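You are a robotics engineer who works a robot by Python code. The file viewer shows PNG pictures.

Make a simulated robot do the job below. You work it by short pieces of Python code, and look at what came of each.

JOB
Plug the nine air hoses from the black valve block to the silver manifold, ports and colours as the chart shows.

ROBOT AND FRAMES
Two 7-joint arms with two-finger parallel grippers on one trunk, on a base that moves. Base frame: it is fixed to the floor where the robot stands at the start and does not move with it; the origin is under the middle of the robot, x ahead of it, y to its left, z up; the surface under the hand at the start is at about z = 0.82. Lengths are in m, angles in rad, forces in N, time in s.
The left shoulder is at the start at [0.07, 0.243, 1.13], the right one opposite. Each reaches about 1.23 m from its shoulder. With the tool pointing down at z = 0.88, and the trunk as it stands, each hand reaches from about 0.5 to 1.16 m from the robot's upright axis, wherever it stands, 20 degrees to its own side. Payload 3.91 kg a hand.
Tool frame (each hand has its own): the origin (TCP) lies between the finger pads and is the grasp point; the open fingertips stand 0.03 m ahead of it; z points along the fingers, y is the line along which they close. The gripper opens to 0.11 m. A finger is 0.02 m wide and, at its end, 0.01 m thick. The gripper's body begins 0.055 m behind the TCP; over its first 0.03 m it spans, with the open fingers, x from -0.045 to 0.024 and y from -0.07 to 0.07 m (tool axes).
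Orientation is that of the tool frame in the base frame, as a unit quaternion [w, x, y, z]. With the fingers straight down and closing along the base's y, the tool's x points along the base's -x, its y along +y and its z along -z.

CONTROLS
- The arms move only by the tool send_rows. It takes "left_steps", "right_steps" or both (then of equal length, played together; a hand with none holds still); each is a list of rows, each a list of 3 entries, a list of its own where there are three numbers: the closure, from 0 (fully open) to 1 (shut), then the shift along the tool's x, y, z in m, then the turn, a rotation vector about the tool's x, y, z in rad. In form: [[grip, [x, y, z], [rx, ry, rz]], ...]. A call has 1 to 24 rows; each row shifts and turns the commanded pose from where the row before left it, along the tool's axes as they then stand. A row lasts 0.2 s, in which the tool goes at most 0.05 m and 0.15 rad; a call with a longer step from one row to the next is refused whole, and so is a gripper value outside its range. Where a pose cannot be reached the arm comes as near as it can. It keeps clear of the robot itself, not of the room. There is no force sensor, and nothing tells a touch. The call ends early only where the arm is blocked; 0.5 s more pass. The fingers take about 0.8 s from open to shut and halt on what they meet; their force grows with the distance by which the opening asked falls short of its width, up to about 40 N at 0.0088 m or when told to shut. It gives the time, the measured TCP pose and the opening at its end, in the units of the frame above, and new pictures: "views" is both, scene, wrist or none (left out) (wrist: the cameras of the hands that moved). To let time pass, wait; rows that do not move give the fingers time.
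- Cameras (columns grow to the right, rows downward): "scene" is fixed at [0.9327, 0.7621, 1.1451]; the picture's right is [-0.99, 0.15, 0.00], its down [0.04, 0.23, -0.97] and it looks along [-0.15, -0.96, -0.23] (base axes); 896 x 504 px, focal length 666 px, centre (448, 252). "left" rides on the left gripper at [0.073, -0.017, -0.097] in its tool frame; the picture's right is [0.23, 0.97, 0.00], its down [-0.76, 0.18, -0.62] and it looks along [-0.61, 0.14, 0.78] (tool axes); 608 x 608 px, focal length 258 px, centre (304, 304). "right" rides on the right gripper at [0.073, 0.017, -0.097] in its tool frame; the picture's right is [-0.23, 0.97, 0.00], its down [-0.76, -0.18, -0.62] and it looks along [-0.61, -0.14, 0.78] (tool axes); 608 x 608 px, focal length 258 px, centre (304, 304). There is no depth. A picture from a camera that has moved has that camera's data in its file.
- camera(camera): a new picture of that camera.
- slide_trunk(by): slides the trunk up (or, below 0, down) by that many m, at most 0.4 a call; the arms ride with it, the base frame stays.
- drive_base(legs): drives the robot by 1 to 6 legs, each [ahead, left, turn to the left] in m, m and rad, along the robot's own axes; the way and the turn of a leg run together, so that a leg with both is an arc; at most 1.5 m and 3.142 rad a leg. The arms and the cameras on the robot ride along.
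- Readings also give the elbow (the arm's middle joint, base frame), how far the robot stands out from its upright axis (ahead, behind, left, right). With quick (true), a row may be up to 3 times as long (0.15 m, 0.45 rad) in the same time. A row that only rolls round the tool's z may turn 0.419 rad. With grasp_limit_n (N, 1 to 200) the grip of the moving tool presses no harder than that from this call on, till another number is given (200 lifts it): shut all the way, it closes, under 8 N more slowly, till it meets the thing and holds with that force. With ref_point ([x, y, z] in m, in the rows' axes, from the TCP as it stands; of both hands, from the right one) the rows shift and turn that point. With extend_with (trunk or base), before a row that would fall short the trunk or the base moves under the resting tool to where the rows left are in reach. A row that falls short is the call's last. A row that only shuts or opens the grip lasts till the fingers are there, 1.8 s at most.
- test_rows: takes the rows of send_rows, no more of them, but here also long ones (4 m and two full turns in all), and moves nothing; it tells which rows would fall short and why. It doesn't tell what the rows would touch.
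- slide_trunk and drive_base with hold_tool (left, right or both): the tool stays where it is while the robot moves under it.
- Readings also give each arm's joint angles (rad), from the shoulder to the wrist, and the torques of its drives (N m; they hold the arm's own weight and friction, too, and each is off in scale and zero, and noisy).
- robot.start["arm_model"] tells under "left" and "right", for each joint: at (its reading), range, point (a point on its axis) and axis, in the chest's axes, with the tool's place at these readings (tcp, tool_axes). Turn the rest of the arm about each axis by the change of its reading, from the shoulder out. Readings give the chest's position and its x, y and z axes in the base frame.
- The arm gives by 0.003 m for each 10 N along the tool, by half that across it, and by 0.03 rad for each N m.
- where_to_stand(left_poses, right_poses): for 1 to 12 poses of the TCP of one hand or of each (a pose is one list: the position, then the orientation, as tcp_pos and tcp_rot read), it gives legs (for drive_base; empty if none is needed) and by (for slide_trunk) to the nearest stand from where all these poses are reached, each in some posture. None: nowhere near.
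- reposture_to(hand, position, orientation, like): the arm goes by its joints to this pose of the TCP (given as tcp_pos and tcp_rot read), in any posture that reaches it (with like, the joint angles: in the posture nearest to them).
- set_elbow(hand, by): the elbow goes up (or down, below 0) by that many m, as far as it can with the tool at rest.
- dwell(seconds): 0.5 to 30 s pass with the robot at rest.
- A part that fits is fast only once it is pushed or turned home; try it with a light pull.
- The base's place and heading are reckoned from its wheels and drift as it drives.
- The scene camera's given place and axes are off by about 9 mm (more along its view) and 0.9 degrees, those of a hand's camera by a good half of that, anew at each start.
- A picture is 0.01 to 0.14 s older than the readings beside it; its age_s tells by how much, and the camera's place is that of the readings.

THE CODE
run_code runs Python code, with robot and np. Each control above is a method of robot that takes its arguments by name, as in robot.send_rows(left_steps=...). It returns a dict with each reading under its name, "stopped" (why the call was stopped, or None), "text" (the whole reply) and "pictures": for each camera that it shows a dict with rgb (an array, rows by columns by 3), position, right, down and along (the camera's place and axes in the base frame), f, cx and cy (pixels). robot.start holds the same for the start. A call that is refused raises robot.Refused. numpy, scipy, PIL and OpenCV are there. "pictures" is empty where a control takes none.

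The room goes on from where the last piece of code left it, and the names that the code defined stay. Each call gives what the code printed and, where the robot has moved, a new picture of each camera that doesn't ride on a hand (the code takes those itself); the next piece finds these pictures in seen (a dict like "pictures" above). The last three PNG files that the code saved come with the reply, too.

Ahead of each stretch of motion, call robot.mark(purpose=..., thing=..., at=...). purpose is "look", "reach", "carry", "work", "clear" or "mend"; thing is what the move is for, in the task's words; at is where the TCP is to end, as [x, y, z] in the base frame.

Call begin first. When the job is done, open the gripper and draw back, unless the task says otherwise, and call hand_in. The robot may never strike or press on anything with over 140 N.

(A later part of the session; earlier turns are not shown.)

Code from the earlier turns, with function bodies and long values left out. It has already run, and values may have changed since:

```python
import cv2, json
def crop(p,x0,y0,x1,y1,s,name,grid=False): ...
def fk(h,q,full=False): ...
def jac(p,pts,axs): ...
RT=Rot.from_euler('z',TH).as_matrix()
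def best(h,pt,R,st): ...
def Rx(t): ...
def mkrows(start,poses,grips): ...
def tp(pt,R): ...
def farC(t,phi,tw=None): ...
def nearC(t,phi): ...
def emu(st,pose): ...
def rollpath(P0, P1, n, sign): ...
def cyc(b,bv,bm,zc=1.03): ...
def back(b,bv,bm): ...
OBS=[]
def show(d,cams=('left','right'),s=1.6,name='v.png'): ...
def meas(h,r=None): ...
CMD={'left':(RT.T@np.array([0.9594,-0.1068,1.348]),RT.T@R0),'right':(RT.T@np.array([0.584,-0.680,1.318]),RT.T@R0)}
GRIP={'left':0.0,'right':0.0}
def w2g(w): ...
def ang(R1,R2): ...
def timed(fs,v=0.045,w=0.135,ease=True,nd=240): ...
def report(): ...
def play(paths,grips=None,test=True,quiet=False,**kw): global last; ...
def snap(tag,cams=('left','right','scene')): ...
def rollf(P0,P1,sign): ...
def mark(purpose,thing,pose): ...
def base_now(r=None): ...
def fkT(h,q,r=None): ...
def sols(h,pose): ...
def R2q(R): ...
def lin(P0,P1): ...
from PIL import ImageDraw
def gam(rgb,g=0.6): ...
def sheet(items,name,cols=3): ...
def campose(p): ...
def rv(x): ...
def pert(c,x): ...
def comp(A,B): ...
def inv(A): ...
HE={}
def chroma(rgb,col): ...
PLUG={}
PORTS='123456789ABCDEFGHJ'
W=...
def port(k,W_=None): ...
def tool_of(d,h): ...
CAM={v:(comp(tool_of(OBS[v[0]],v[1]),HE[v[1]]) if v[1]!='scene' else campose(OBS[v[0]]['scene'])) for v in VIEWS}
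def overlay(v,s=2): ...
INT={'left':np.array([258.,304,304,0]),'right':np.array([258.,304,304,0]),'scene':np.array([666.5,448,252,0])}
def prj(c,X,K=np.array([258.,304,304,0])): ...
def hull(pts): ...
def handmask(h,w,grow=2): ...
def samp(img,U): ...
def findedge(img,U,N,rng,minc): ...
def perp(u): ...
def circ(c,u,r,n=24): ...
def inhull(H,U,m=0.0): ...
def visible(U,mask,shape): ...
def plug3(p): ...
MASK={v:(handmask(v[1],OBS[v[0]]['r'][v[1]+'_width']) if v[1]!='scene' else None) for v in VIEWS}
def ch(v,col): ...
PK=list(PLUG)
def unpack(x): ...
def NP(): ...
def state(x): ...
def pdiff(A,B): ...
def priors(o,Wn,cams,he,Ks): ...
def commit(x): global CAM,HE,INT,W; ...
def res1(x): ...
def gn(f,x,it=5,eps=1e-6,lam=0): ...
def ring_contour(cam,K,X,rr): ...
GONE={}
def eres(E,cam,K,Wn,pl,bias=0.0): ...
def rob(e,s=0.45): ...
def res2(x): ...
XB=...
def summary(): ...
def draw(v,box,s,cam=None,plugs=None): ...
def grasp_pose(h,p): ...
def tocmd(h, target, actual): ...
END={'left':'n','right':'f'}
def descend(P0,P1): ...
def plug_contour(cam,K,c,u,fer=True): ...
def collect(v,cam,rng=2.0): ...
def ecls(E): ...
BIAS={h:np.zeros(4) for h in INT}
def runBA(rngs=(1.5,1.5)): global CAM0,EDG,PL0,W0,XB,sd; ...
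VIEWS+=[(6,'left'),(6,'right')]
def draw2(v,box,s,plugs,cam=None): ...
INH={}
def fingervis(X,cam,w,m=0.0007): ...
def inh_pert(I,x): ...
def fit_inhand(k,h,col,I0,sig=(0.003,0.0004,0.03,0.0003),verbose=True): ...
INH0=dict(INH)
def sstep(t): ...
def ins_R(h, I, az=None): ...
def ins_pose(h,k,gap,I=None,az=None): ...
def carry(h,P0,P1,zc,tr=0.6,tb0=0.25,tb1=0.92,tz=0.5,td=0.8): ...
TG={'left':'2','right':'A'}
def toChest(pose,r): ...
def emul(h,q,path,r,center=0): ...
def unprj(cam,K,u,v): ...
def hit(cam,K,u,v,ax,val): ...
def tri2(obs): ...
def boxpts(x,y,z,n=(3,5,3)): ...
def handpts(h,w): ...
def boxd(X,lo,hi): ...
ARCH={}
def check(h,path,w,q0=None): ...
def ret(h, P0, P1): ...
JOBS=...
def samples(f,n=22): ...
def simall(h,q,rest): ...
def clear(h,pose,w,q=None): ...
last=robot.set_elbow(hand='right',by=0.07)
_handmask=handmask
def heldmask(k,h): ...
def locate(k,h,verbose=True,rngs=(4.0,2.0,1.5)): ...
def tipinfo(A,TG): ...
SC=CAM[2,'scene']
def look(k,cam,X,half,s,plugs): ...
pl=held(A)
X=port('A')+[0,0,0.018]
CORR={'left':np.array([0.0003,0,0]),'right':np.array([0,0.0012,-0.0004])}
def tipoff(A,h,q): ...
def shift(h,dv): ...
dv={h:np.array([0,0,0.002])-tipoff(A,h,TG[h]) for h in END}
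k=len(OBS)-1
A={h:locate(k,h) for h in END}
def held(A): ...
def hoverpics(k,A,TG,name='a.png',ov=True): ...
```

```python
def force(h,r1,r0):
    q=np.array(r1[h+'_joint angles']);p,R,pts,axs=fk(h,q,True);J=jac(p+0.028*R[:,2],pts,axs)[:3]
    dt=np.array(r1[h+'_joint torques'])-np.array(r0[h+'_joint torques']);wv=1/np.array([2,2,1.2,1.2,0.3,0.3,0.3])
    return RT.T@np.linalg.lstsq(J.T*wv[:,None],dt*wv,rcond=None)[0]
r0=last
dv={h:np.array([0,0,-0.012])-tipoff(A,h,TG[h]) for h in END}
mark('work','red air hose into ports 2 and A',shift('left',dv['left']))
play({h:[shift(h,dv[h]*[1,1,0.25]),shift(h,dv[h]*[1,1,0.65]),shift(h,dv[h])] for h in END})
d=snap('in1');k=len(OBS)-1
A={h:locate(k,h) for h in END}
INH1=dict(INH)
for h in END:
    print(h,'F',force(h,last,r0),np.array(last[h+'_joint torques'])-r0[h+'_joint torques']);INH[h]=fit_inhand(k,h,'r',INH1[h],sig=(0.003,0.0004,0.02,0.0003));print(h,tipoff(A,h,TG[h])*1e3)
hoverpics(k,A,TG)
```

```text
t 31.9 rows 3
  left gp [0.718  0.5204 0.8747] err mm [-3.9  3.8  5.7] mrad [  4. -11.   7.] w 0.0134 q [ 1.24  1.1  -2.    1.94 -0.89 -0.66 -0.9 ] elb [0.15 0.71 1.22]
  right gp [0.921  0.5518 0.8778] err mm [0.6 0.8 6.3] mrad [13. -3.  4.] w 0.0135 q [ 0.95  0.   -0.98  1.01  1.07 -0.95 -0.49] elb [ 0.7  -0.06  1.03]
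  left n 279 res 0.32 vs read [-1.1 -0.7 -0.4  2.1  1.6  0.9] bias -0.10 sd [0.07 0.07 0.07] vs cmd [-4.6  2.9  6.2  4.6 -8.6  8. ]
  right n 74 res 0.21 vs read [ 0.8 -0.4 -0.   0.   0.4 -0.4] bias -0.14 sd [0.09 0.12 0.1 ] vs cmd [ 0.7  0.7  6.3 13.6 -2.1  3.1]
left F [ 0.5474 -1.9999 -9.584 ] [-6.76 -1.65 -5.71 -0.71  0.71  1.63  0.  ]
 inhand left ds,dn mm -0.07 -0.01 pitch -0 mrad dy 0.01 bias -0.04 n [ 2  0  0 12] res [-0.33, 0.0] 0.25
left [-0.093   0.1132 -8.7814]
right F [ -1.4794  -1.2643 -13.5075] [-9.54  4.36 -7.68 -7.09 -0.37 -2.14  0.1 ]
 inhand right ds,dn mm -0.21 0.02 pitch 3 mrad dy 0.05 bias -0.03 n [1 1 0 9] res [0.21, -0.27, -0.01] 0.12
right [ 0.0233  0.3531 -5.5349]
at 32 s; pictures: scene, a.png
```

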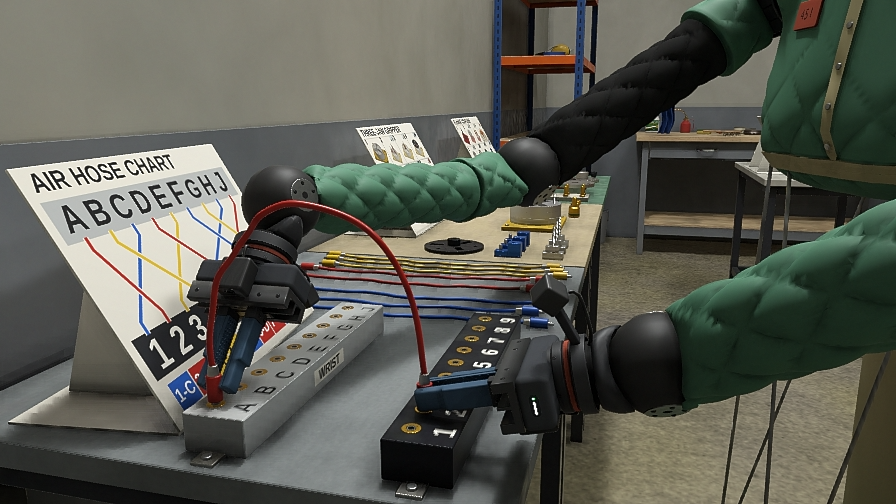

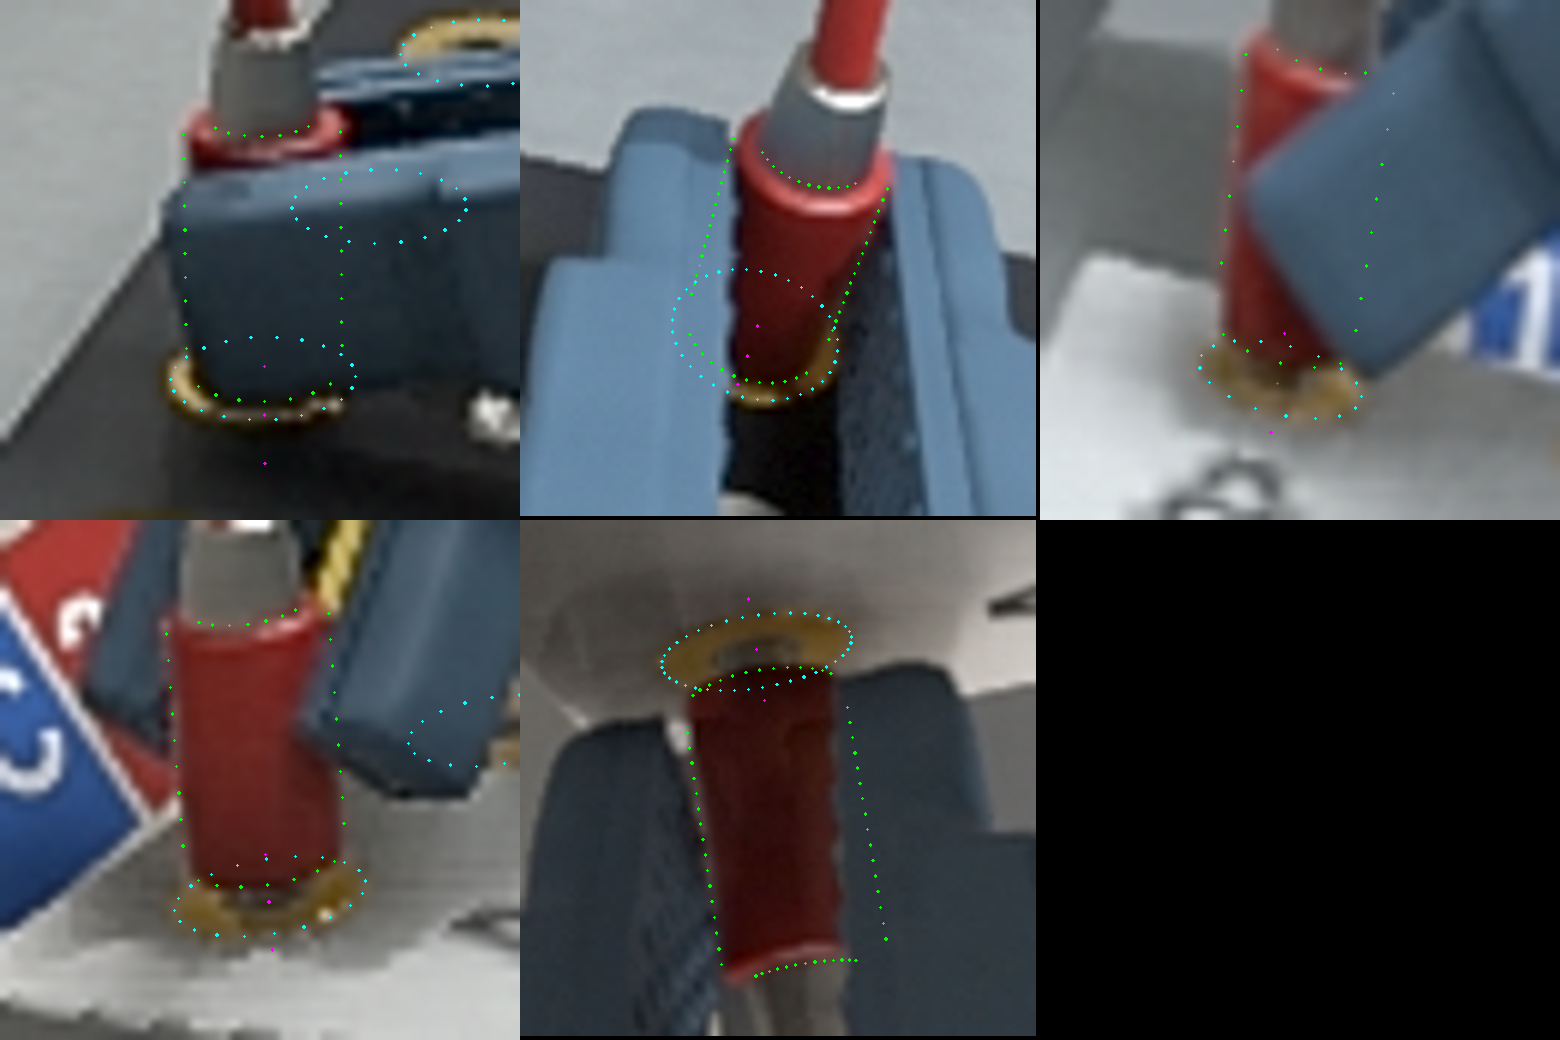

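```python
dv={'left':np.array([0,0,-0.004]),'right':np.array([0,0,-0.007])}
mark('work','red air hose into ports 2 and A',shift('left',dv['left']))
play({h:[shift(h,dv[h]*0.5),shift(h,dv[h])] for h in END})
d=snap('in1b');k=len(OBS)-1
A={h:locate(k,h) for h in END}
for h in END:
    print(h,'F',force(h,last,r0));INH[h]=fit_inhand(k,h,'r',INH1[h],sig=(0.003,0.0004,0.02,0.0003));print(h,tipoff(A,h,TG[h])*1e3)
hoverpics(k,A,TG)
```

```text
t 32.4 rows 2
  left gp [0.7179 0.5203 0.8746] err mm [-3.9  3.7  9.5] mrad [  5. -13.  10.] w 0.0134 q [ 1.24  1.1  -2.    1.93 -0.9  -0.67 -0.89] elb [0.15 0.71 1.22]
  right gp [0.9198 0.5518 0.873 ] err mm [-0.5  0.7  8.5] mrad [16. -2.  2.] w 0.0135 q [ 0.95  0.   -0.98  1.    1.07 -0.94 -0.5 ] elb [ 0.7  -0.06  1.03]
  left n 269 res 0.31 vs read [-1.5 -0.5 -0.   0.3  2.2 -2.1] bias -0.11 sd [0.08 0.07 0.08] vs cmd [ -4.6   2.8   9.8   4.8 -11.4   7.9]
  right n 47 res 0.23 vs read [ 0.8 -0.3 -0.1 -0.4  0.2 -0. ] bias -0.07 sd [0.12 0.15 0.13] vs cmd [ 0.7  0.8  9.2 16.7 -2.4  2.8]
left F [  1.1494  -4.0487 -16.878 ]
 inhand left ds,dn mm -0.07 -0.01 pitch -0 mrad dy -0.01 bias -0.05 n [ 2  0  0 12] res [-0.37, -0.01] 0.26
left [-0.0672  0.1156 -9.1215]
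right F [ -1.5755   2.0102 -18.9974]
 inhand right ds,dn mm -0.26 -0.01 pitch -0 mrad dy 0.02 bias -0.00 n [0 0 0 9] res [0.03] 0.07
right [ 0.1361  0.6895 -9.5015]
at 32 s; pictures: scene, a.png
```

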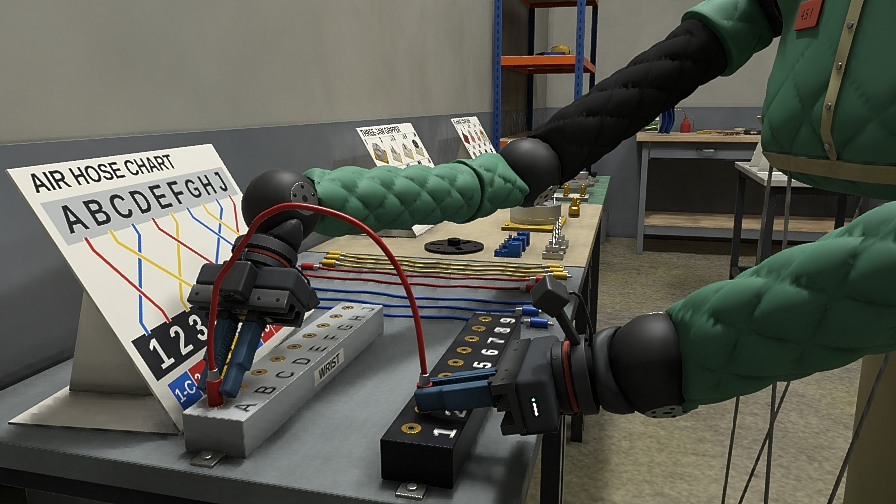

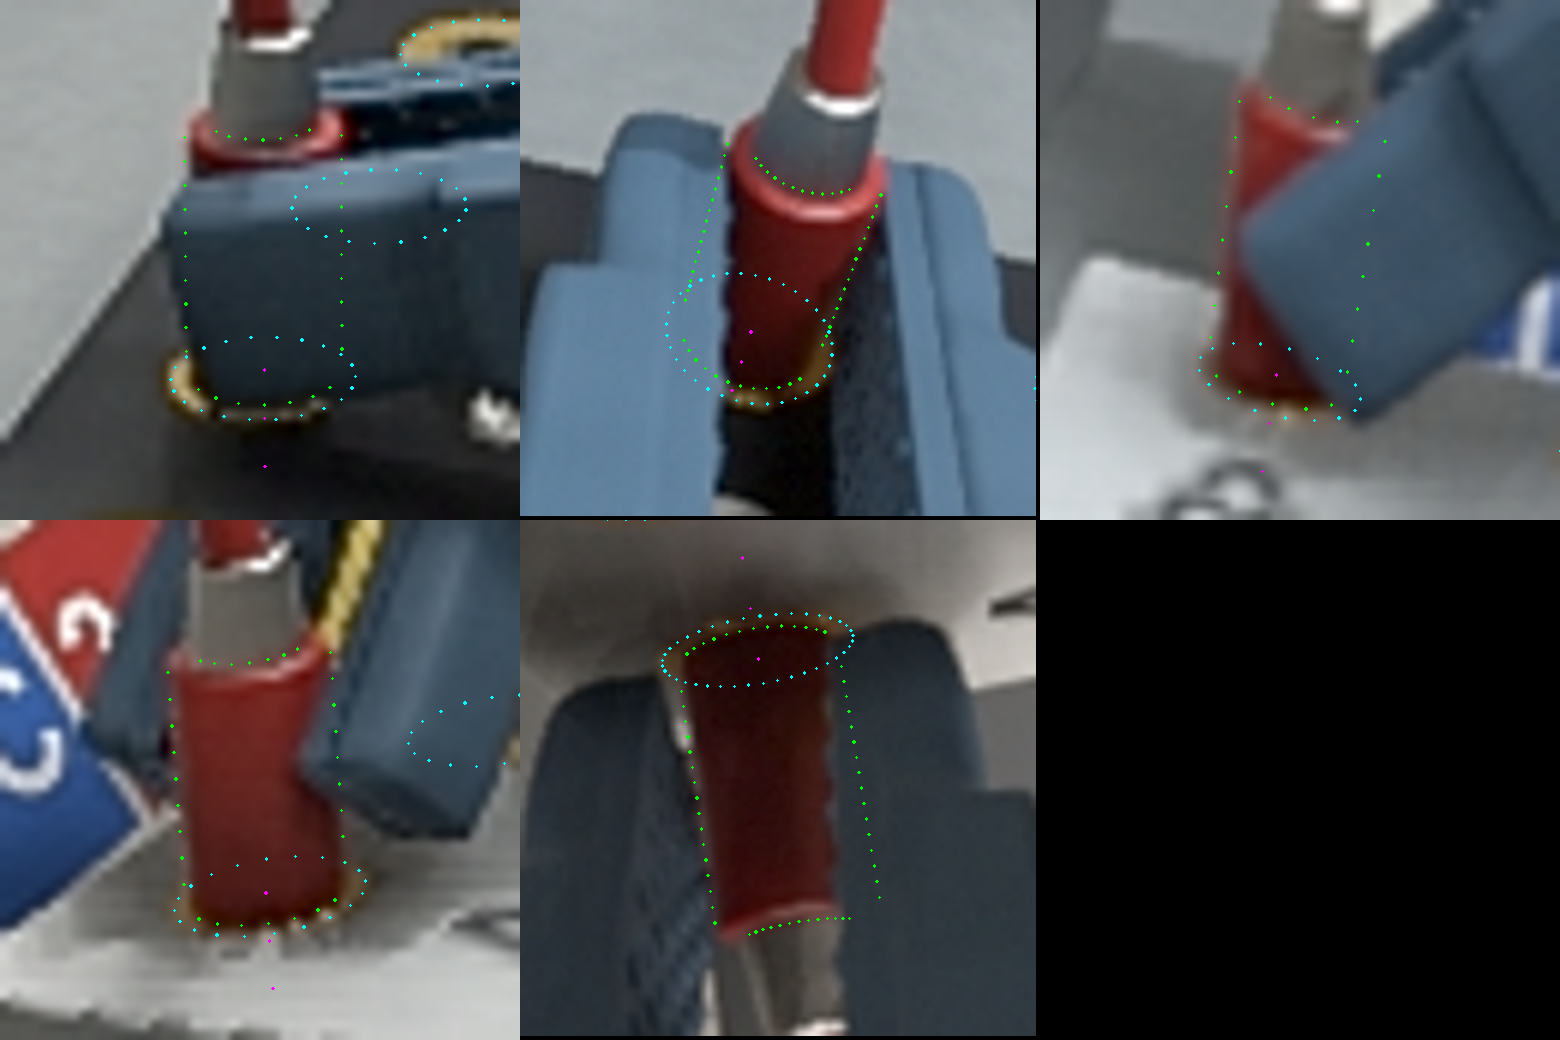

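```python
dv={'left':np.array([0,0,0.0064+0.002]),'right':np.array([0,0,0.0088+0.002])}
mark('work','light pull on the red air hose plugs',shift('left',dv['left']))
play({h:[shift(h,dv[h]*0.6),shift(h,dv[h])] for h in END})
d=snap('pull1');k=len(OBS)-1
A={h:locate(k,h) for h in END}
for h in END:
    print(h,'F',force(h,last,r0));INH[h]=fit_inhand(k,h,'r',INH1[h],sig=(0.003,0.0004,0.02,0.0003));print(h,tipoff(A,h,TG[h])*1e3)
hoverpics(k,A,TG)
```

```text
t 33.1 rows 2
  left gp [0.7182 0.5204 0.8746] err mm [-3.6  3.8  1.5] mrad [4. 2. 7.] w 0.0134 q [ 1.25  1.1  -2.    1.95 -0.87 -0.66 -0.92] elb [0.15 0.71 1.23]
  right gp [0.9199 0.552  0.8731] err mm [-0.3  1.2 -2. ] mrad [2. 5. 6.] w 0.0135 q [ 0.95  0.   -0.98  1.01  1.06 -0.96 -0.48] elb [ 0.7  -0.05  1.03]
  left n 265 res 0.31 vs read [-1.2 -0.6 -0.2  0.3  0.2 -0.3] bias -0.10 sd [0.08 0.07 0.08] vs cmd [-4.3  2.9  1.7  3.   1.8  6.7]
  right n 52 res 0.20 vs read [ 0.7 -0.8 -0.1  0.6  0.2 -1.2] bias -0.16 sd [0.1  0.14 0.12] vs cmd [ 0.8  0.9 -1.3  2.9  4.6  4.9]
left F [-0.0237 -2.1258 -1.2952]
 inhand left ds,dn mm -0.08 -0.02 pitch 0 mrad dy 0.01 bias -0.05 n [ 2  0  0 12] res [-0.38, 0.02] 0.26
left [-0.1406  0.0825 -9.1243]
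right F [ 0.7741 -1.2362 -0.2908]
 inhand right ds,dn mm -0.23 0.02 pitch 0 mrad dy -0.07 bias -0.02 n [1 0 0 9] res [-0.2, 0.0] 0.10
right [-0.0181  0.1608 -9.5263]
at 33 s; pictures: scene, a.png
```

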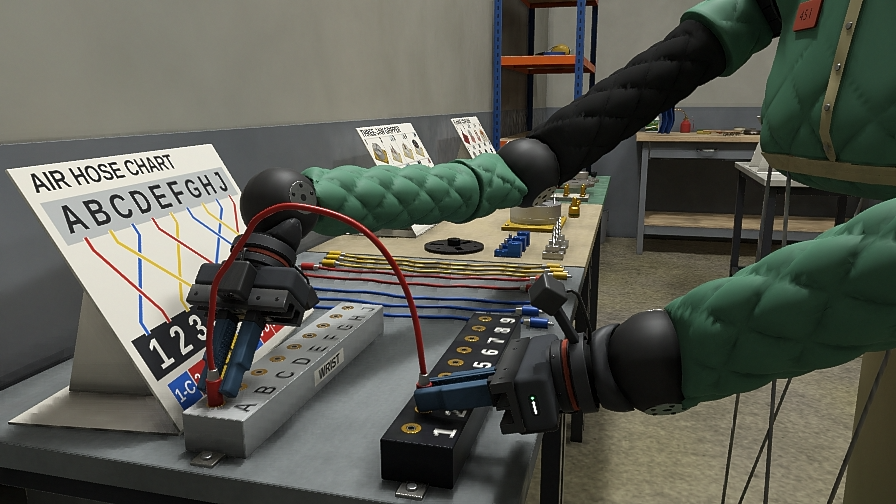

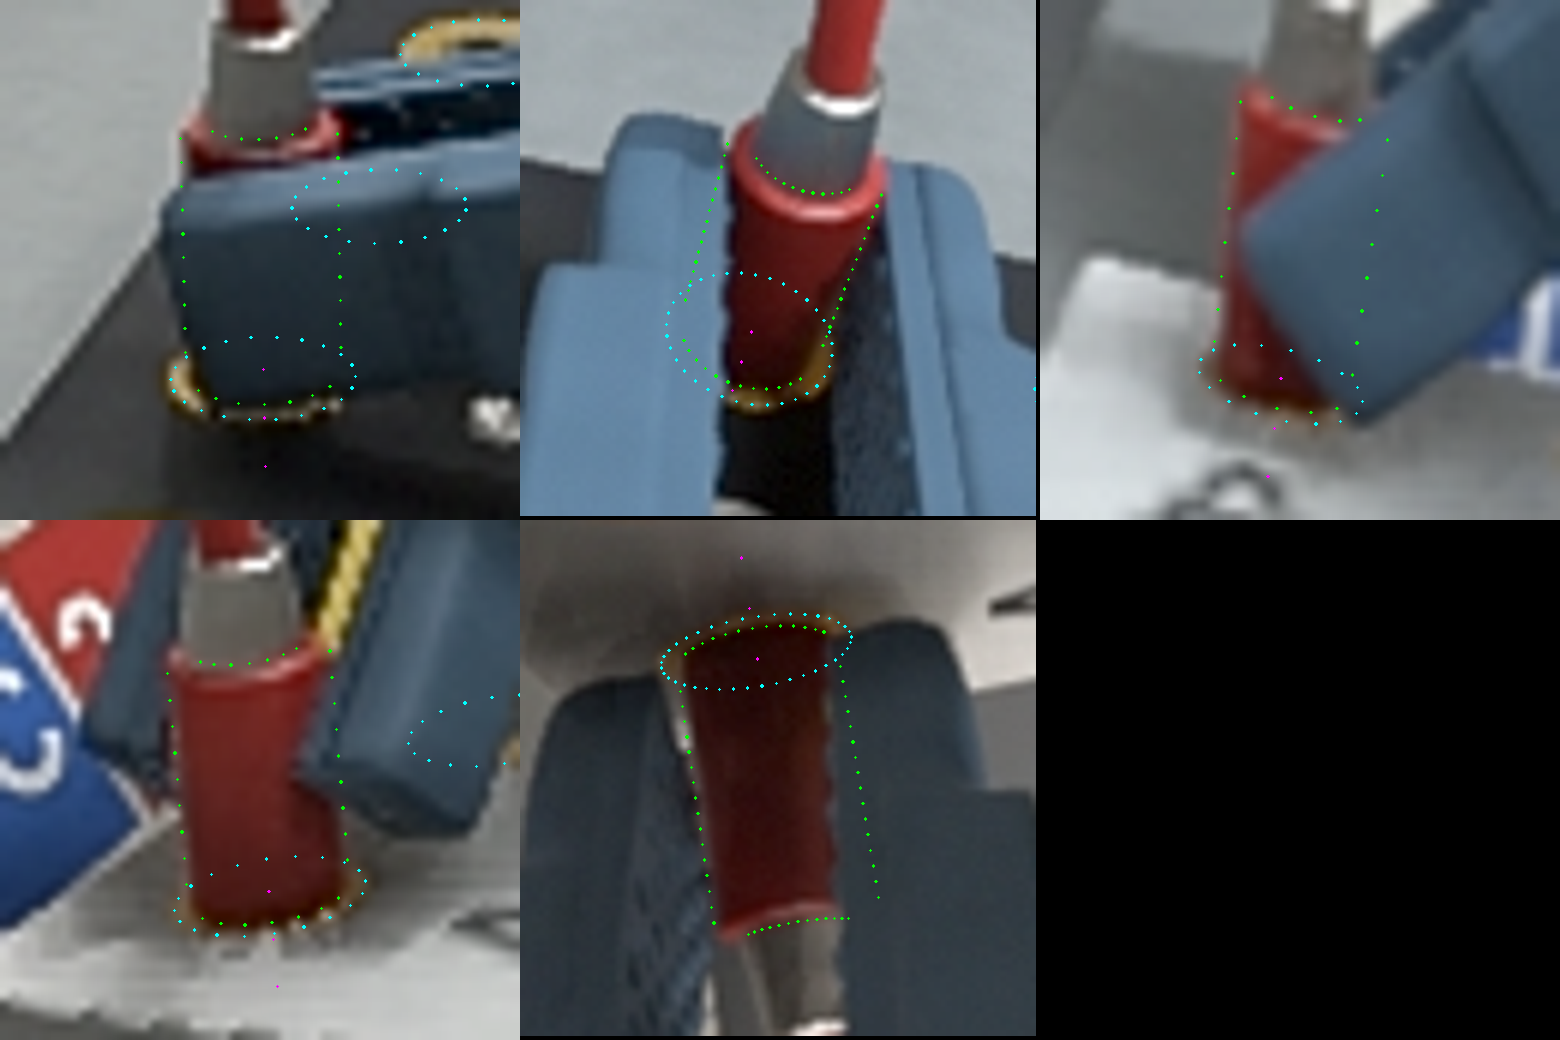

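```python
def arch(v,m,hh=0.205,lean=0.0):
    p0=port(v)+[0,0,0.036];p3=port(m)+[0,0,0.036];t=np.linspace(0,1,30)[:,None];up=np.array([0,-lean,hh])
    return np.vstack([(1-t)**3*p0+3*t*(1-t)**2*(p0+up)+3*t*t*(1-t)*(p3+up)+t**3*p3,port(v)+[0,0,0.018],port(m)+[0,0,0.018]])
def opening(name,h):
    p=PLUG[name+END[h]];D=[abs(PLUG[q][1]-p[1]) for q in PK if q[-1]==END[h] and q[:2]!=name and q not in GONE]
    return float(np.clip(min(D+[1])-0.0105,0.0205,0.026))
OFFG={'left':np.array([-0.0017,0.0018,0.0036]),'right':np.array([-0.0012,0.0007,0.0013])}
CNAME={'r':'red','y':'yellow','b':'blue'}
def release_and_go(prev,job,ease={'left':0.0017,'right':0.0017},pre=None):
    global WG
    name=job[0];WG={h:opening(name,h) for h in END}
    ARCH[prev[1]]=arch(prev[1],prev[2],lean=0.02)
    P0={h:shift(h,[0,0,-ease[h]]) for h in END}
    if pre is None:
        pre={}
        for h in END:
            g=grasp_pose(h,PLUG[name+END[h]]);pre[h]=(g[0]+[0,0,0.045]-OFFG[h],g[1])
    paths,tt=timed({h:ret(h,P0[h],pre[h]) for h in END},v=0.047,w=0.14)
    for h in END:
        o,q=check(h,paths[h],WG[h]);print(h,o,np.round(q,2))
        if min(o[x] for x in('table','blocks','chart','wall','others'))<8: raise RuntimeError('clearance')
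    t=robot.test_rows(**{h+'_steps':mkrows(CMD[h],paths[h][1::2],w2g(WG[h])) for h in END})['text']
    if 'every row' not in t: raise RuntimeError(t)
    mark('clear','%s air hose %s-%s'%(CNAME[prev[0][0]],prev[1],prev[2]),P0['left'])
    play({h:[P0[h]] for h in END},{h:w2g(WG[h]) for h in END},quiet=True)
    print('opened',last['left_width'],last['right_width'])
    GONE[prev[1]]=GONE[prev[2]]=len(OBS)
    mark('reach','%s air hose for %s-%s'%(CNAME[name[0]],job[1],job[2]),pre['left'])
    play(paths)
    d=snap('pre '+name);return len(OBS)-1
k=release_and_go(JOBS[0],JOBS[1])
A={h:locate(k,h) for h in END}
sheet([draw((k,h),(130,110,480,400),2.5) for h in END],'a.png',2)
im=crop(OBS[k]['scene'],150,170,550,480,3.5,None);dr=ImageDraw.Draw(im)
for x,y in (prj(SC,ARCH['2'],INT['scene'])-[150,170])*3.5: dr.ellipse([x-2,y-2,x+2,y+2],fill=(0,255,0))
im.save('b.png')
```

```text
left {'table': 30, 'blocks': 62, 'chart': 263, 'wall': 453, 'others': 107, 'arch': 90, 'jm': (4, 0.18), 'q2max': 1.18, 'dq': 0.2} [ 1.23 -0.03 -1.75  1.72  1.47 -1.51 -1.74]
right {'table': 76, 'blocks': 40, 'chart': 45, 'wall': 121, 'others': 64, 'arch': 28, 'jm': (2, 0.43), 'q2max': 1.16, 'dq': 0.15} [ 0.8   0.98 -1.12  1.71  0.31 -1.1  -1.79]
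opened 0.0202 0.0256
t 40.1 rows 24
  left gp [ 0.657  -0.1365  0.8736] err mm [-1.4  2.8  2.4] mrad [4. 3. 3.] w 0.0202 q [ 1.26 -0.01 -1.77  1.77  1.48 -1.49 -1.72] elb [0.6  0.35 1.16]
  right gp [ 1.1174 -0.1294  0.8772] err mm [ 0.  -0.7  0.6] mrad [4. 4. 1.] w 0.0256 q [ 0.82  0.98 -1.15  1.74  0.31 -1.13 -1.77] elb [ 0.7  -0.56  1.12]
  left n 197 res 0.19 vs read [ 0.7 -0.7  0.5 -0.9  0.1 -1.3] bias -0.04 sd [0.13 0.08 0.07] vs cmd [-0.9  2.5  3.3  3.2  3.5  1.9]
  right n 176 res 0.28 vs read [ 0.3  0.5 -0.5 -1.9 -0.3  1.1] bias 0.25 sd [0.12 0.09 0.13] vs cmd [-0.3  0.1  1.1  1.6  3.2  2.3]
at 40 s; pictures: scene, a.png, b.png
```

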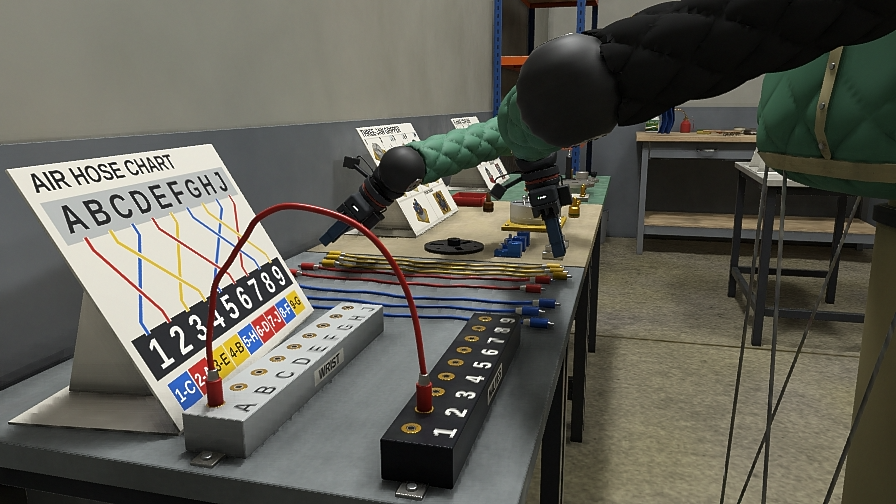

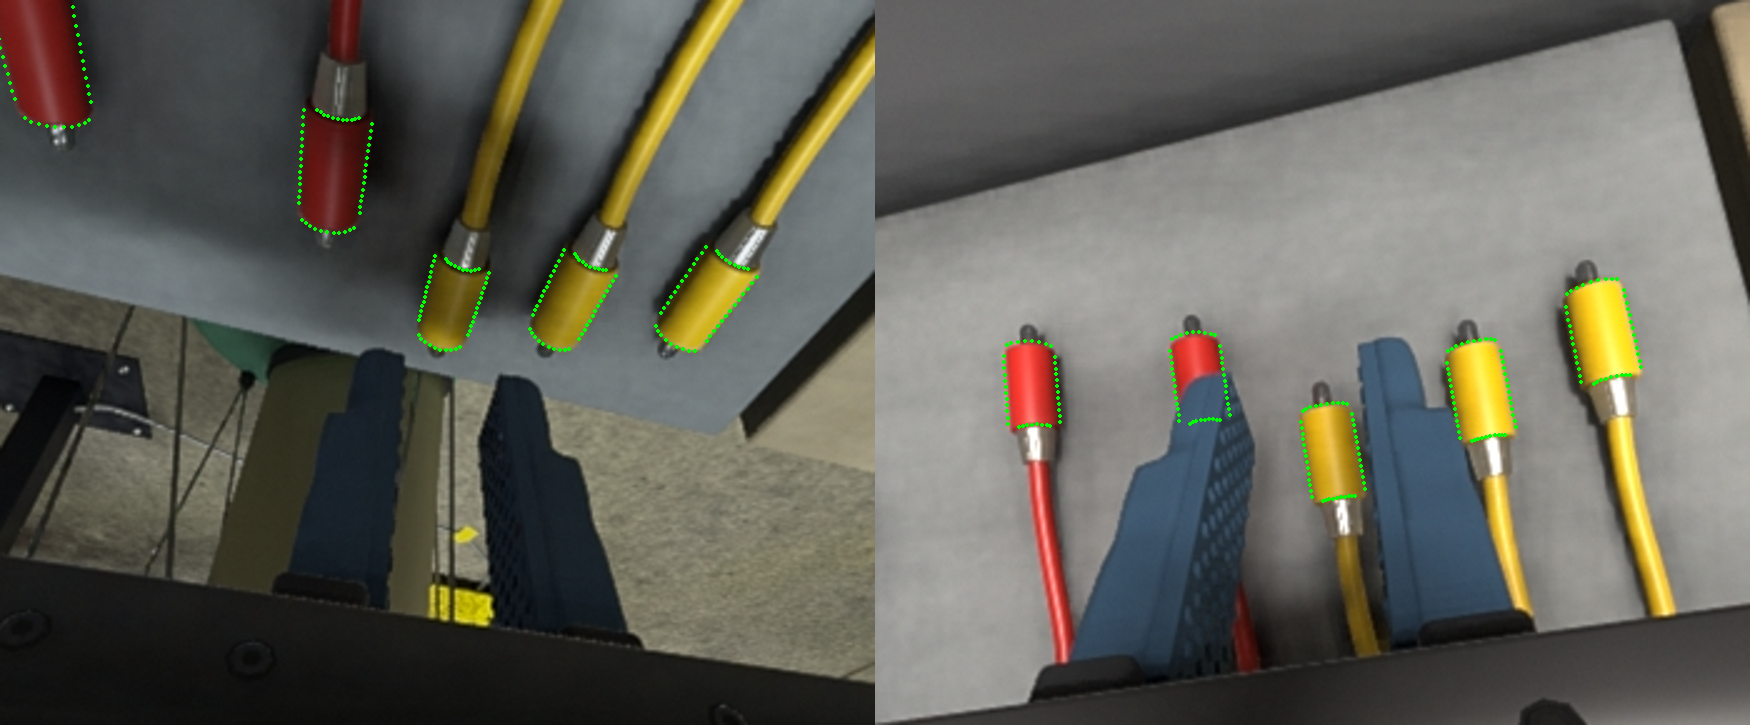

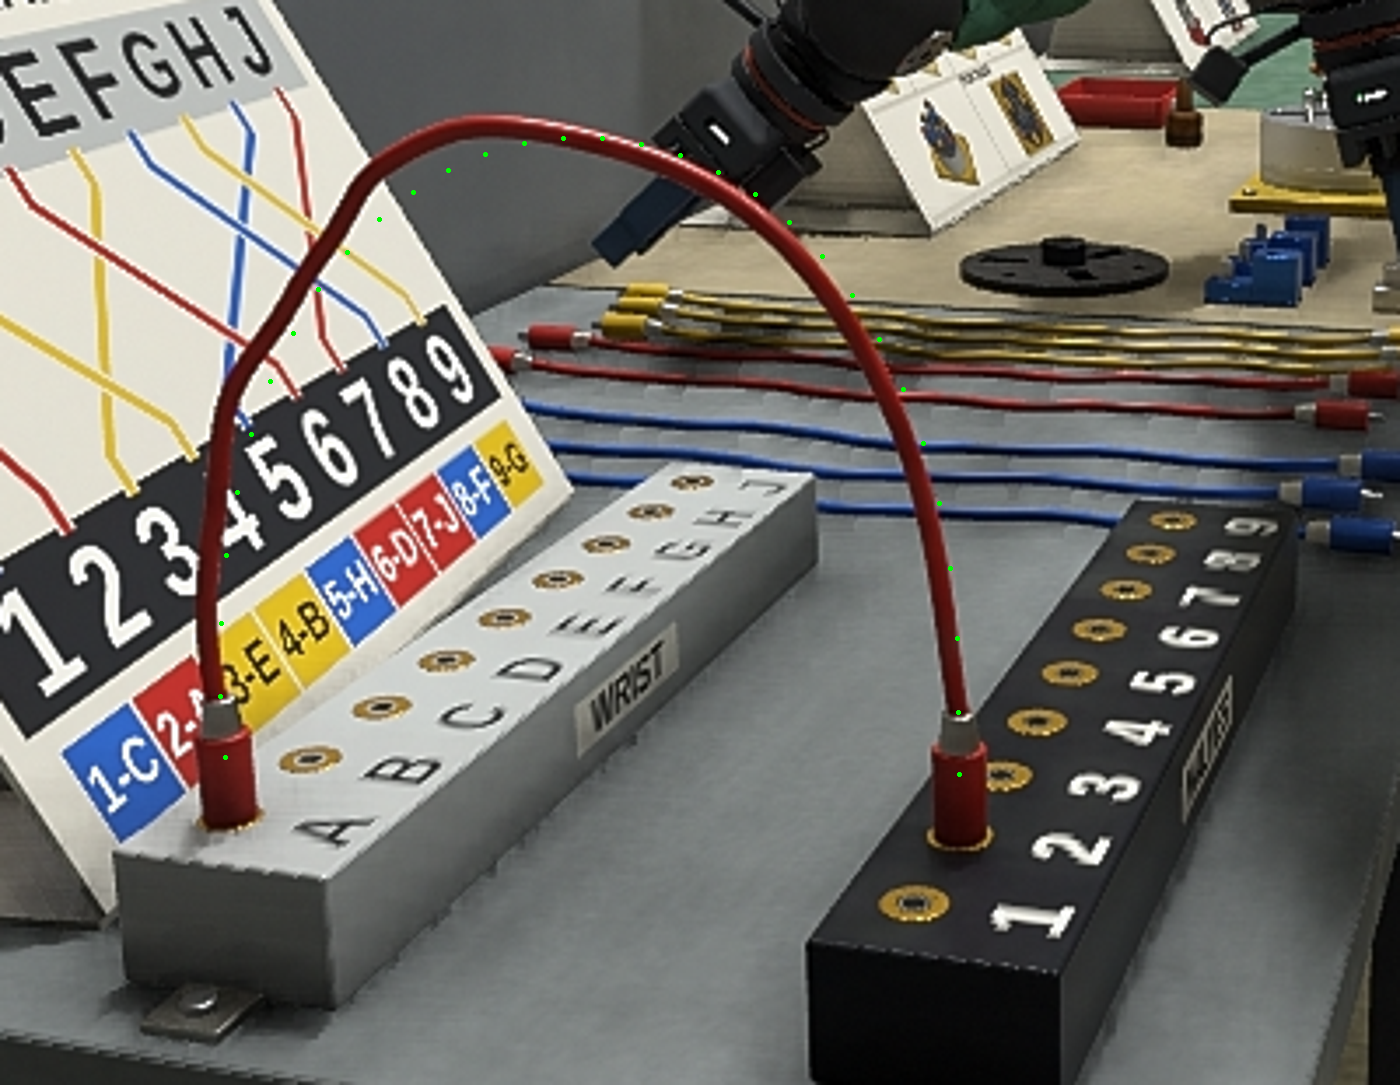

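```python
def go_down(job,A,hands=('left','right'),dz=0.0):
    name=job[0];G={h:grasp_pose(h,PLUG[name+END[h]]) for h in hands}
    tg={h:tocmd(h,(G[h][0]+[0,0,dz-(0.0005 if h=='right' else 0)],G[h][1]),A[h]) for h in hands}
    paths,tt=timed({h:descend(CMD[h],tg[h]) for h in hands},v=0.02)
    mark('reach','%s air hose for %s-%s'%(CNAME[name[0]],job[1],job[2]),G[hands[0]])
    play(paths,quiet=True);snap('at '+name);k=len(OBS)-1
    A={h:locate(k,h) for h in hands};off={h:pdiff(A[h],G[h]) for h in hands}
    for h in hands: print(h,'off',np.round(off[h]*1e3,1))
    return A,G,off
def close_on(job,A,G,off,hands=('left','right')):
    name=job[0]
    if max(np.abs(off[h][:3]).max() for h in hands)>0.0035: raise RuntimeError('off too large')
    tg={h:(tocmd(h,(G[h][0],A[h][1]),A[h]) if np.abs(off[h][:3]).max()>0.0007 else CMD[h]) for h in hands}
    play({h:[tg[h],tg[h]] for h in hands},{h:[GRIP[h],1.0] for h in hands},quiet=True) if any(tg[h] is not CMD[h] for h in hands) else play({h:[CMD[h]] for h in hands},{h:1.0 for h in hands},quiet=True)
    snap('grip '+name);k=len(OBS)-1;print('widths',[last[h+'_width'] for h in hands])
    for h in hands: GONE[name+END[h]]=k
    A={h:locate(k,h) for h in hands}
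    for h in hands:
        c,u=plug3(PLUG[name+END[h]]);ct=A[h][1].T@(c-A[h][0]);ut=A[h][1].T@u;print(h,ct,ut)
        ct[1]=0;ut[1]=0;INH0[h]=(ct,ut/np.linalg.norm(ut));INH[h]=fit_inhand(k,h,name[0],INH0[h],sig=(0.003,0.0003,0.01,0.0003))
    return k,A
job=JOBS[1]
A,G,off=go_down(job,A)
k,A=close_on(job,A,G,off)
def grippics(k): sheet([draw2((k,h),(265,230,345,325),7,[INH[h]],HE[h]) for h in END],'a.png',2)
grippics(k)
```

```text
left n 162 res 0.21 vs read [ 0.7 -0.1  0.6 -2.   0.1  0.6] bias -0.04 sd [0.08 0.04 0.05] vs cmd [-1.6  1.3  3.1  0.1  7.7  3.5]
  right n 208 res 0.29 vs read [ 0.3  0.5  1.  -3.5  0.1 -1.4] bias 0.28 sd [0.06 0.05 0.09] vs cmd [-0.3  0.9  1.7 -3.7 -1.8  2.6]
left off [-0.8 -1.2 -0.2 -3.1  4.2  1.6]
right off [-0.1  0.9  0.1 -5.3 -5.   0.3]
widths [0.0134, 0.0132]
  left n 149 res 0.16 vs read [ 0.9 -1.1  0.9 -0.9 -0.   0.3] bias -0.06 sd [0.08 0.04 0.05] vs cmd [-1.8  1.7  3.5 -0.2  7.9  3.4]
  right n 165 res 0.31 vs read [-0.4 -0.6  0.1  0.   1.3 -1.1] bias 0.17 sd [0.06 0.06 0.09] vs cmd [-0.4  1.   1.4  1.  -0.7  4. ]
left [-0.0017  0.0003  0.0272] [-0.9648 -0.0015  0.2631]
 inhand left ds,dn mm 1.09 0.11 pitch 9 mrad dy -0.23 bias 0.23 n [ 1  6  0 10] res [-0.61, 0.3, 0.21] 0.50
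right [-0.0025  0.      0.0287] [0.6662 0.0016 0.7458]
 inhand right ds,dn mm 0.02 0.02 pitch 0 mrad dy 0.06 bias -0.05 n [ 2 13  0 10] res [0.02, -0.05, 0.03] 0.15
at 42 s; pictures: scene, a.png
```

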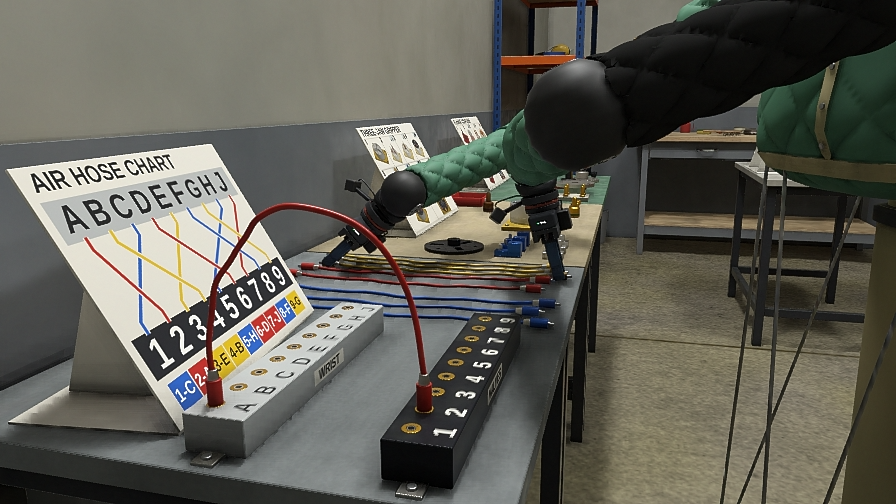

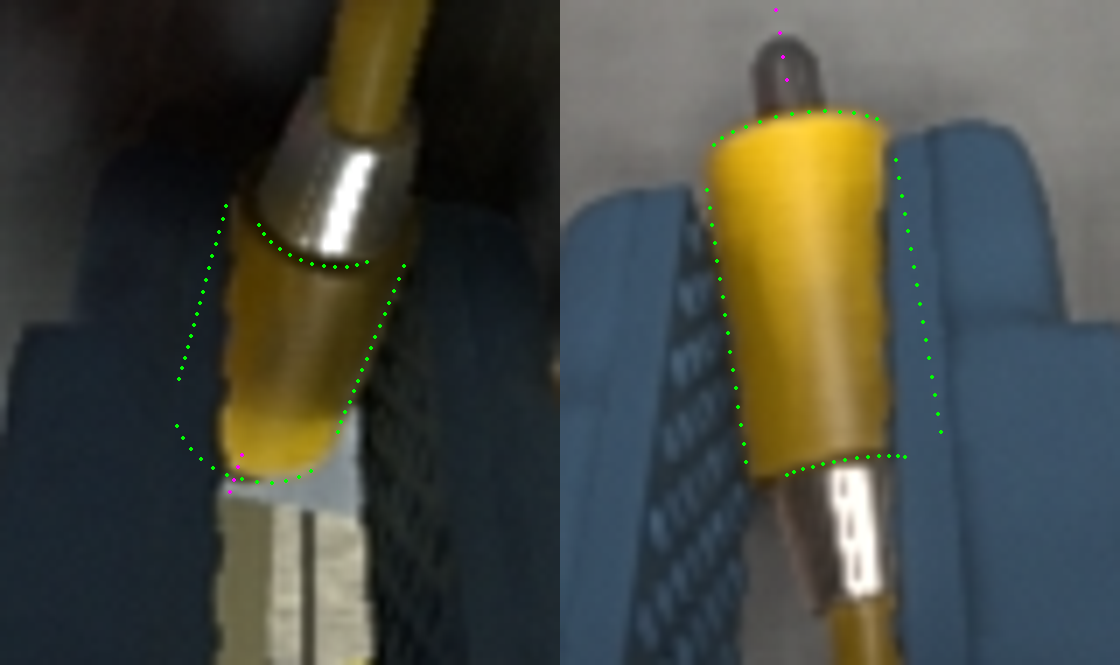

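```python
OFFI={'left':np.array([-0.0040,0.0026,0.0034]),'right':np.array([0.0009,0.0017,0.0001])}
def measure(k,job,verbose=True,sig=(0.003,0.0003,0.012,0.0003)):
    TG={'left':job[1],'right':job[2]}
    A={h:locate(k,h,verbose) for h in END}
    for h in END: INH[h]=fit_inhand(k,h,job[0][0],INH0[h],sig=sig,verbose=verbose)
    for h in END: print('  TIP',h,np.round(tipoff(A,h,TG[h])*1e3,2),'axis',np.round((A[h][1]@INH[h][1])[:2]*1e3))
    return A,TG
def carry_plan(job,zc=0.96,gap=0.006,az=None,**kw):
    TG={'left':job[1],'right':job[2]}
    for h in END: INH[h]=INH0[h]
    H={h:ins_pose(h,TG[h],gap,az=(az or {}).get(h)) for h in END}
    a=dict(tr=0.62,tb0=0.33,td=0.72);a.update(kw)
    fs={h:carry(h,CMD[h],(H[h][0]-OFFI[h],H[h][1]),zc,**a) for h in END}
    paths,tt=timed(fs,v=0.047,w=0.14)
    for h in END:
        o,q=check(h,paths[h],0.014);print(h,o,np.round(q,2))
        if min(o[x] for x in('table','blocks','chart','wall','others'))<8: raise RuntimeError('clearance')
    t=robot.test_rows(**{h+'_steps':mkrows(CMD[h],paths[h][1::2],1.0) for h in END})['text']
    if 'every row' not in t: raise RuntimeError(t)
    return paths,H
def carry_go(job,paths,H):
    mark('carry','%s air hose to ports %s and %s'%(CNAME[job[0][0]],job[1],job[2]),H['left'])
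    play(paths);snap('hover '+job[0]);k=len(OBS)-1
    A,TG=measure(k,job);hoverpics(k,A,TG);return k,A,TG
paths,H=carry_plan(job)
k,A,TG=carry_go(job,paths,H)
```

```text
left {'table': 45, 'blocks': 44, 'chart': 254, 'wall': 457, 'others': 97, 'arch': 72, 'jm': (3, 0.0), 'q2max': 0.83, 'dq': 0.13} [ 1.64  0.82 -2.56  2.02 -0.75 -0.99 -0.73]
right {'table': 46, 'blocks': 47, 'chart': 54, 'wall': 109, 'others': 92, 'arch': 48, 'jm': (2, 0.5), 'q2max': 1.09, 'dq': 0.18} [ 1.    0.1  -1.11  1.1   1.15 -0.93 -0.4 ]
t 49.6 rows 26
  left gp [0.7191 0.4373 0.8885] err mm [-2.6  0.4  1. ] mrad [-2.  1.  3.] w 0.0134 q [ 1.36  1.01 -2.15  2.05 -0.72 -0.82 -1.01] elb [0.21 0.7  1.25]
  right gp [0.918  0.5134 0.8922] err mm [-1.9  1.6  2.2] mrad [-6.  1.  3.] w 0.0132 q [ 0.99  0.12 -1.09  1.15  1.12 -0.95 -0.37] elb [ 0.74 -0.11  1.05]
  left n 306 res 0.29 vs read [-0.2  0.6  0.4  1.1  1.2 -0.1] bias -0.09 sd [0.05 0.06 0.06] vs cmd [-2.5  1.6  1.5 -0.8  2.4  2.6]
  right n 117 res 0.15 vs read [-0.3  0.7  0.1  0.8  0.8  0.1] bias -0.03 sd [0.09 0.06 0.08] vs cmd [-2.2  2.2  1.8 -4.4  1.7  2.7]
 inhand left ds,dn mm -0.67 -0.05 pitch -5 mrad dy 0.12 bias -0.12 n [ 2  3  0 12] res [-0.08, -0.24, 0.03] 0.17
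 inhand right ds,dn mm -0.39 0.10 pitch 5 mrad dy 0.02 bias -0.23 n [ 2  7  0 10] res [0.04, -0.19, -0.11] 0.41
  TIP left [ 1.58 -1.08  4.72] axis [-8. -1.]
  TIP right [-3.27  1.25  7.65] axis [ -2. -10.]
at 50 s; pictures: scene, a.png
```

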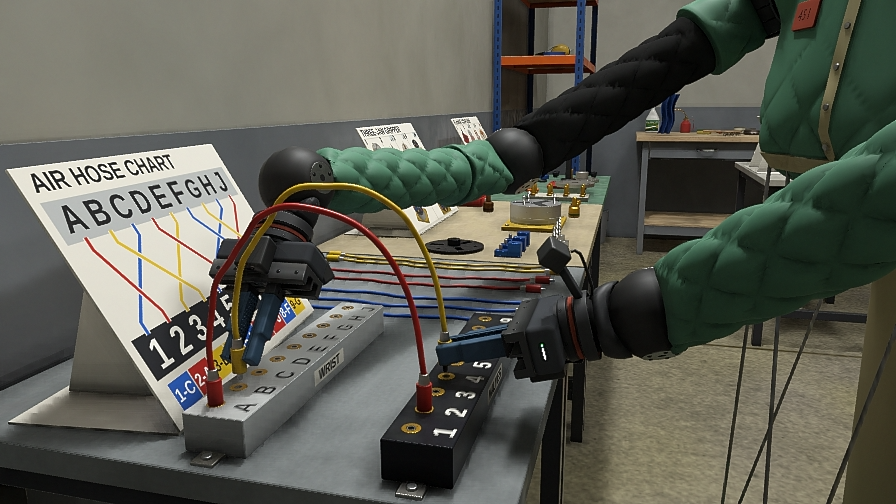

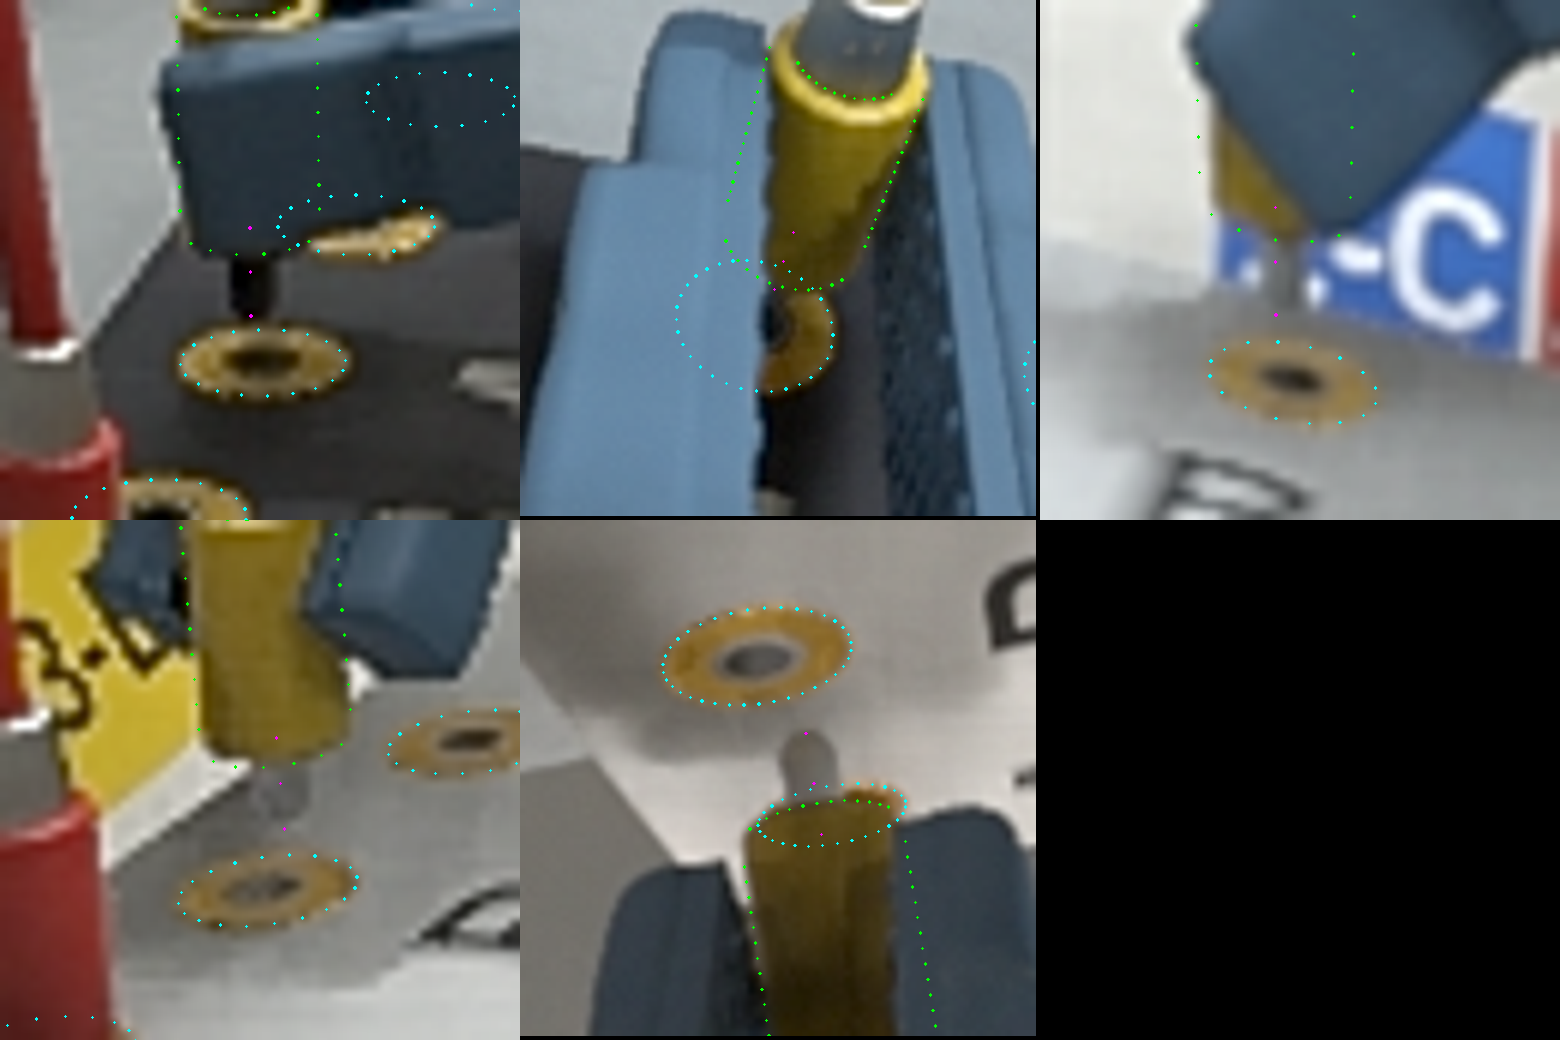

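```python
OVER={'left':0.008,'right':0.010};SEAT={'left':-0.0092,'right':-0.0095}
def insert(job,A,TG,extra=None):
    global R0_,NEUT,INHF
    R0_=last;INHF=dict(INH);P={};NEUT={}
    for h in END:
        t=tipoff(A,h,TG[h])+np.array((extra or {}).get(h,[0,0,0]))
        zs=[min(t[2],0.0035),0.0005,-0.005,SEAT[h]-0.4*OVER[h],SEAT[h]-OVER[h]]
        P[h]=[shift(h,[-t[0],-t[1],z-t[2]]) for z in zs];NEUT[h]=shift(h,[-t[0],-t[1],SEAT[h]-t[2]])
    mark('work','%s air hose into ports %s and %s'%(CNAME[job[0][0]],job[1],job[2]),P['left'][-1])
    play(P,quiet=True);return seatcheck(job,TG,'in')
def seatcheck(job,TG,tag):
    snap(tag+' '+job[0]);k=len(OBS)-1;A={h:locate(k,h,False) for h in END};o={}
    for h in END:
        INH[h]=fit_inhand(k,h,job[0][0],INHF[h],sig=(0.002,0.0003,0.01,0.0003),verbose=False);o[h]=tipoff(A,h,TG[h])
        print(' ',tag,h,'tip',np.round(o[h]*1e3,2),'slip %.2f'%((INH[h][0]-INHF[h][0])@INHF[h][1]*1e3),'F',np.round(force(h,last,R0_)),'vs cmd',np.round((A[h][0]-CMD[h][0])*1e3,1))
    return k,A,o
def pull(job,TG,up=0.003):
    P={h:[(NEUT[h][0]+[0,0,-0.002],NEUT[h][1]),(NEUT[h][0]+[0,0,up],NEUT[h][1])] for h in END}
    mark('work','light pull on the %s air hose plugs'%CNAME[job[0][0]],P['left'][-1])
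    play(P,quiet=True);return seatcheck(job,TG,'pull')
CORR['right']=np.array([0,0.0006,-0.0002])
k,A,o=insert(job,A,TG)
if all(o[h][2]<-0.0085 for h in END): k,A,o=pull(job,TG)
hoverpics(k,A,TG)
```

```text
in left tip [-0.67 -0.09 -9.93] slip 0.62 F [  1.  -2. -18.] vs cmd [-3.2  1.5  9. ]
  in right tip [ -0.04  -0.32 -10.57] slip 0.44 F [  3.   2. -23.] vs cmd [-2.1  1.6 10.8]
  pull left tip [-0.29  0.08 -9.45] slip 0.15 F [-2.  1.  9.] vs cmd [-2.6  1.8 -1.5]
  pull right tip [ -0.27  -0.55 -10.74] slip 0.57 F [ 5. -4.  5.] vs cmd [-1.6  2.2 -1.9]
at 52 s; pictures: scene, a.png
```

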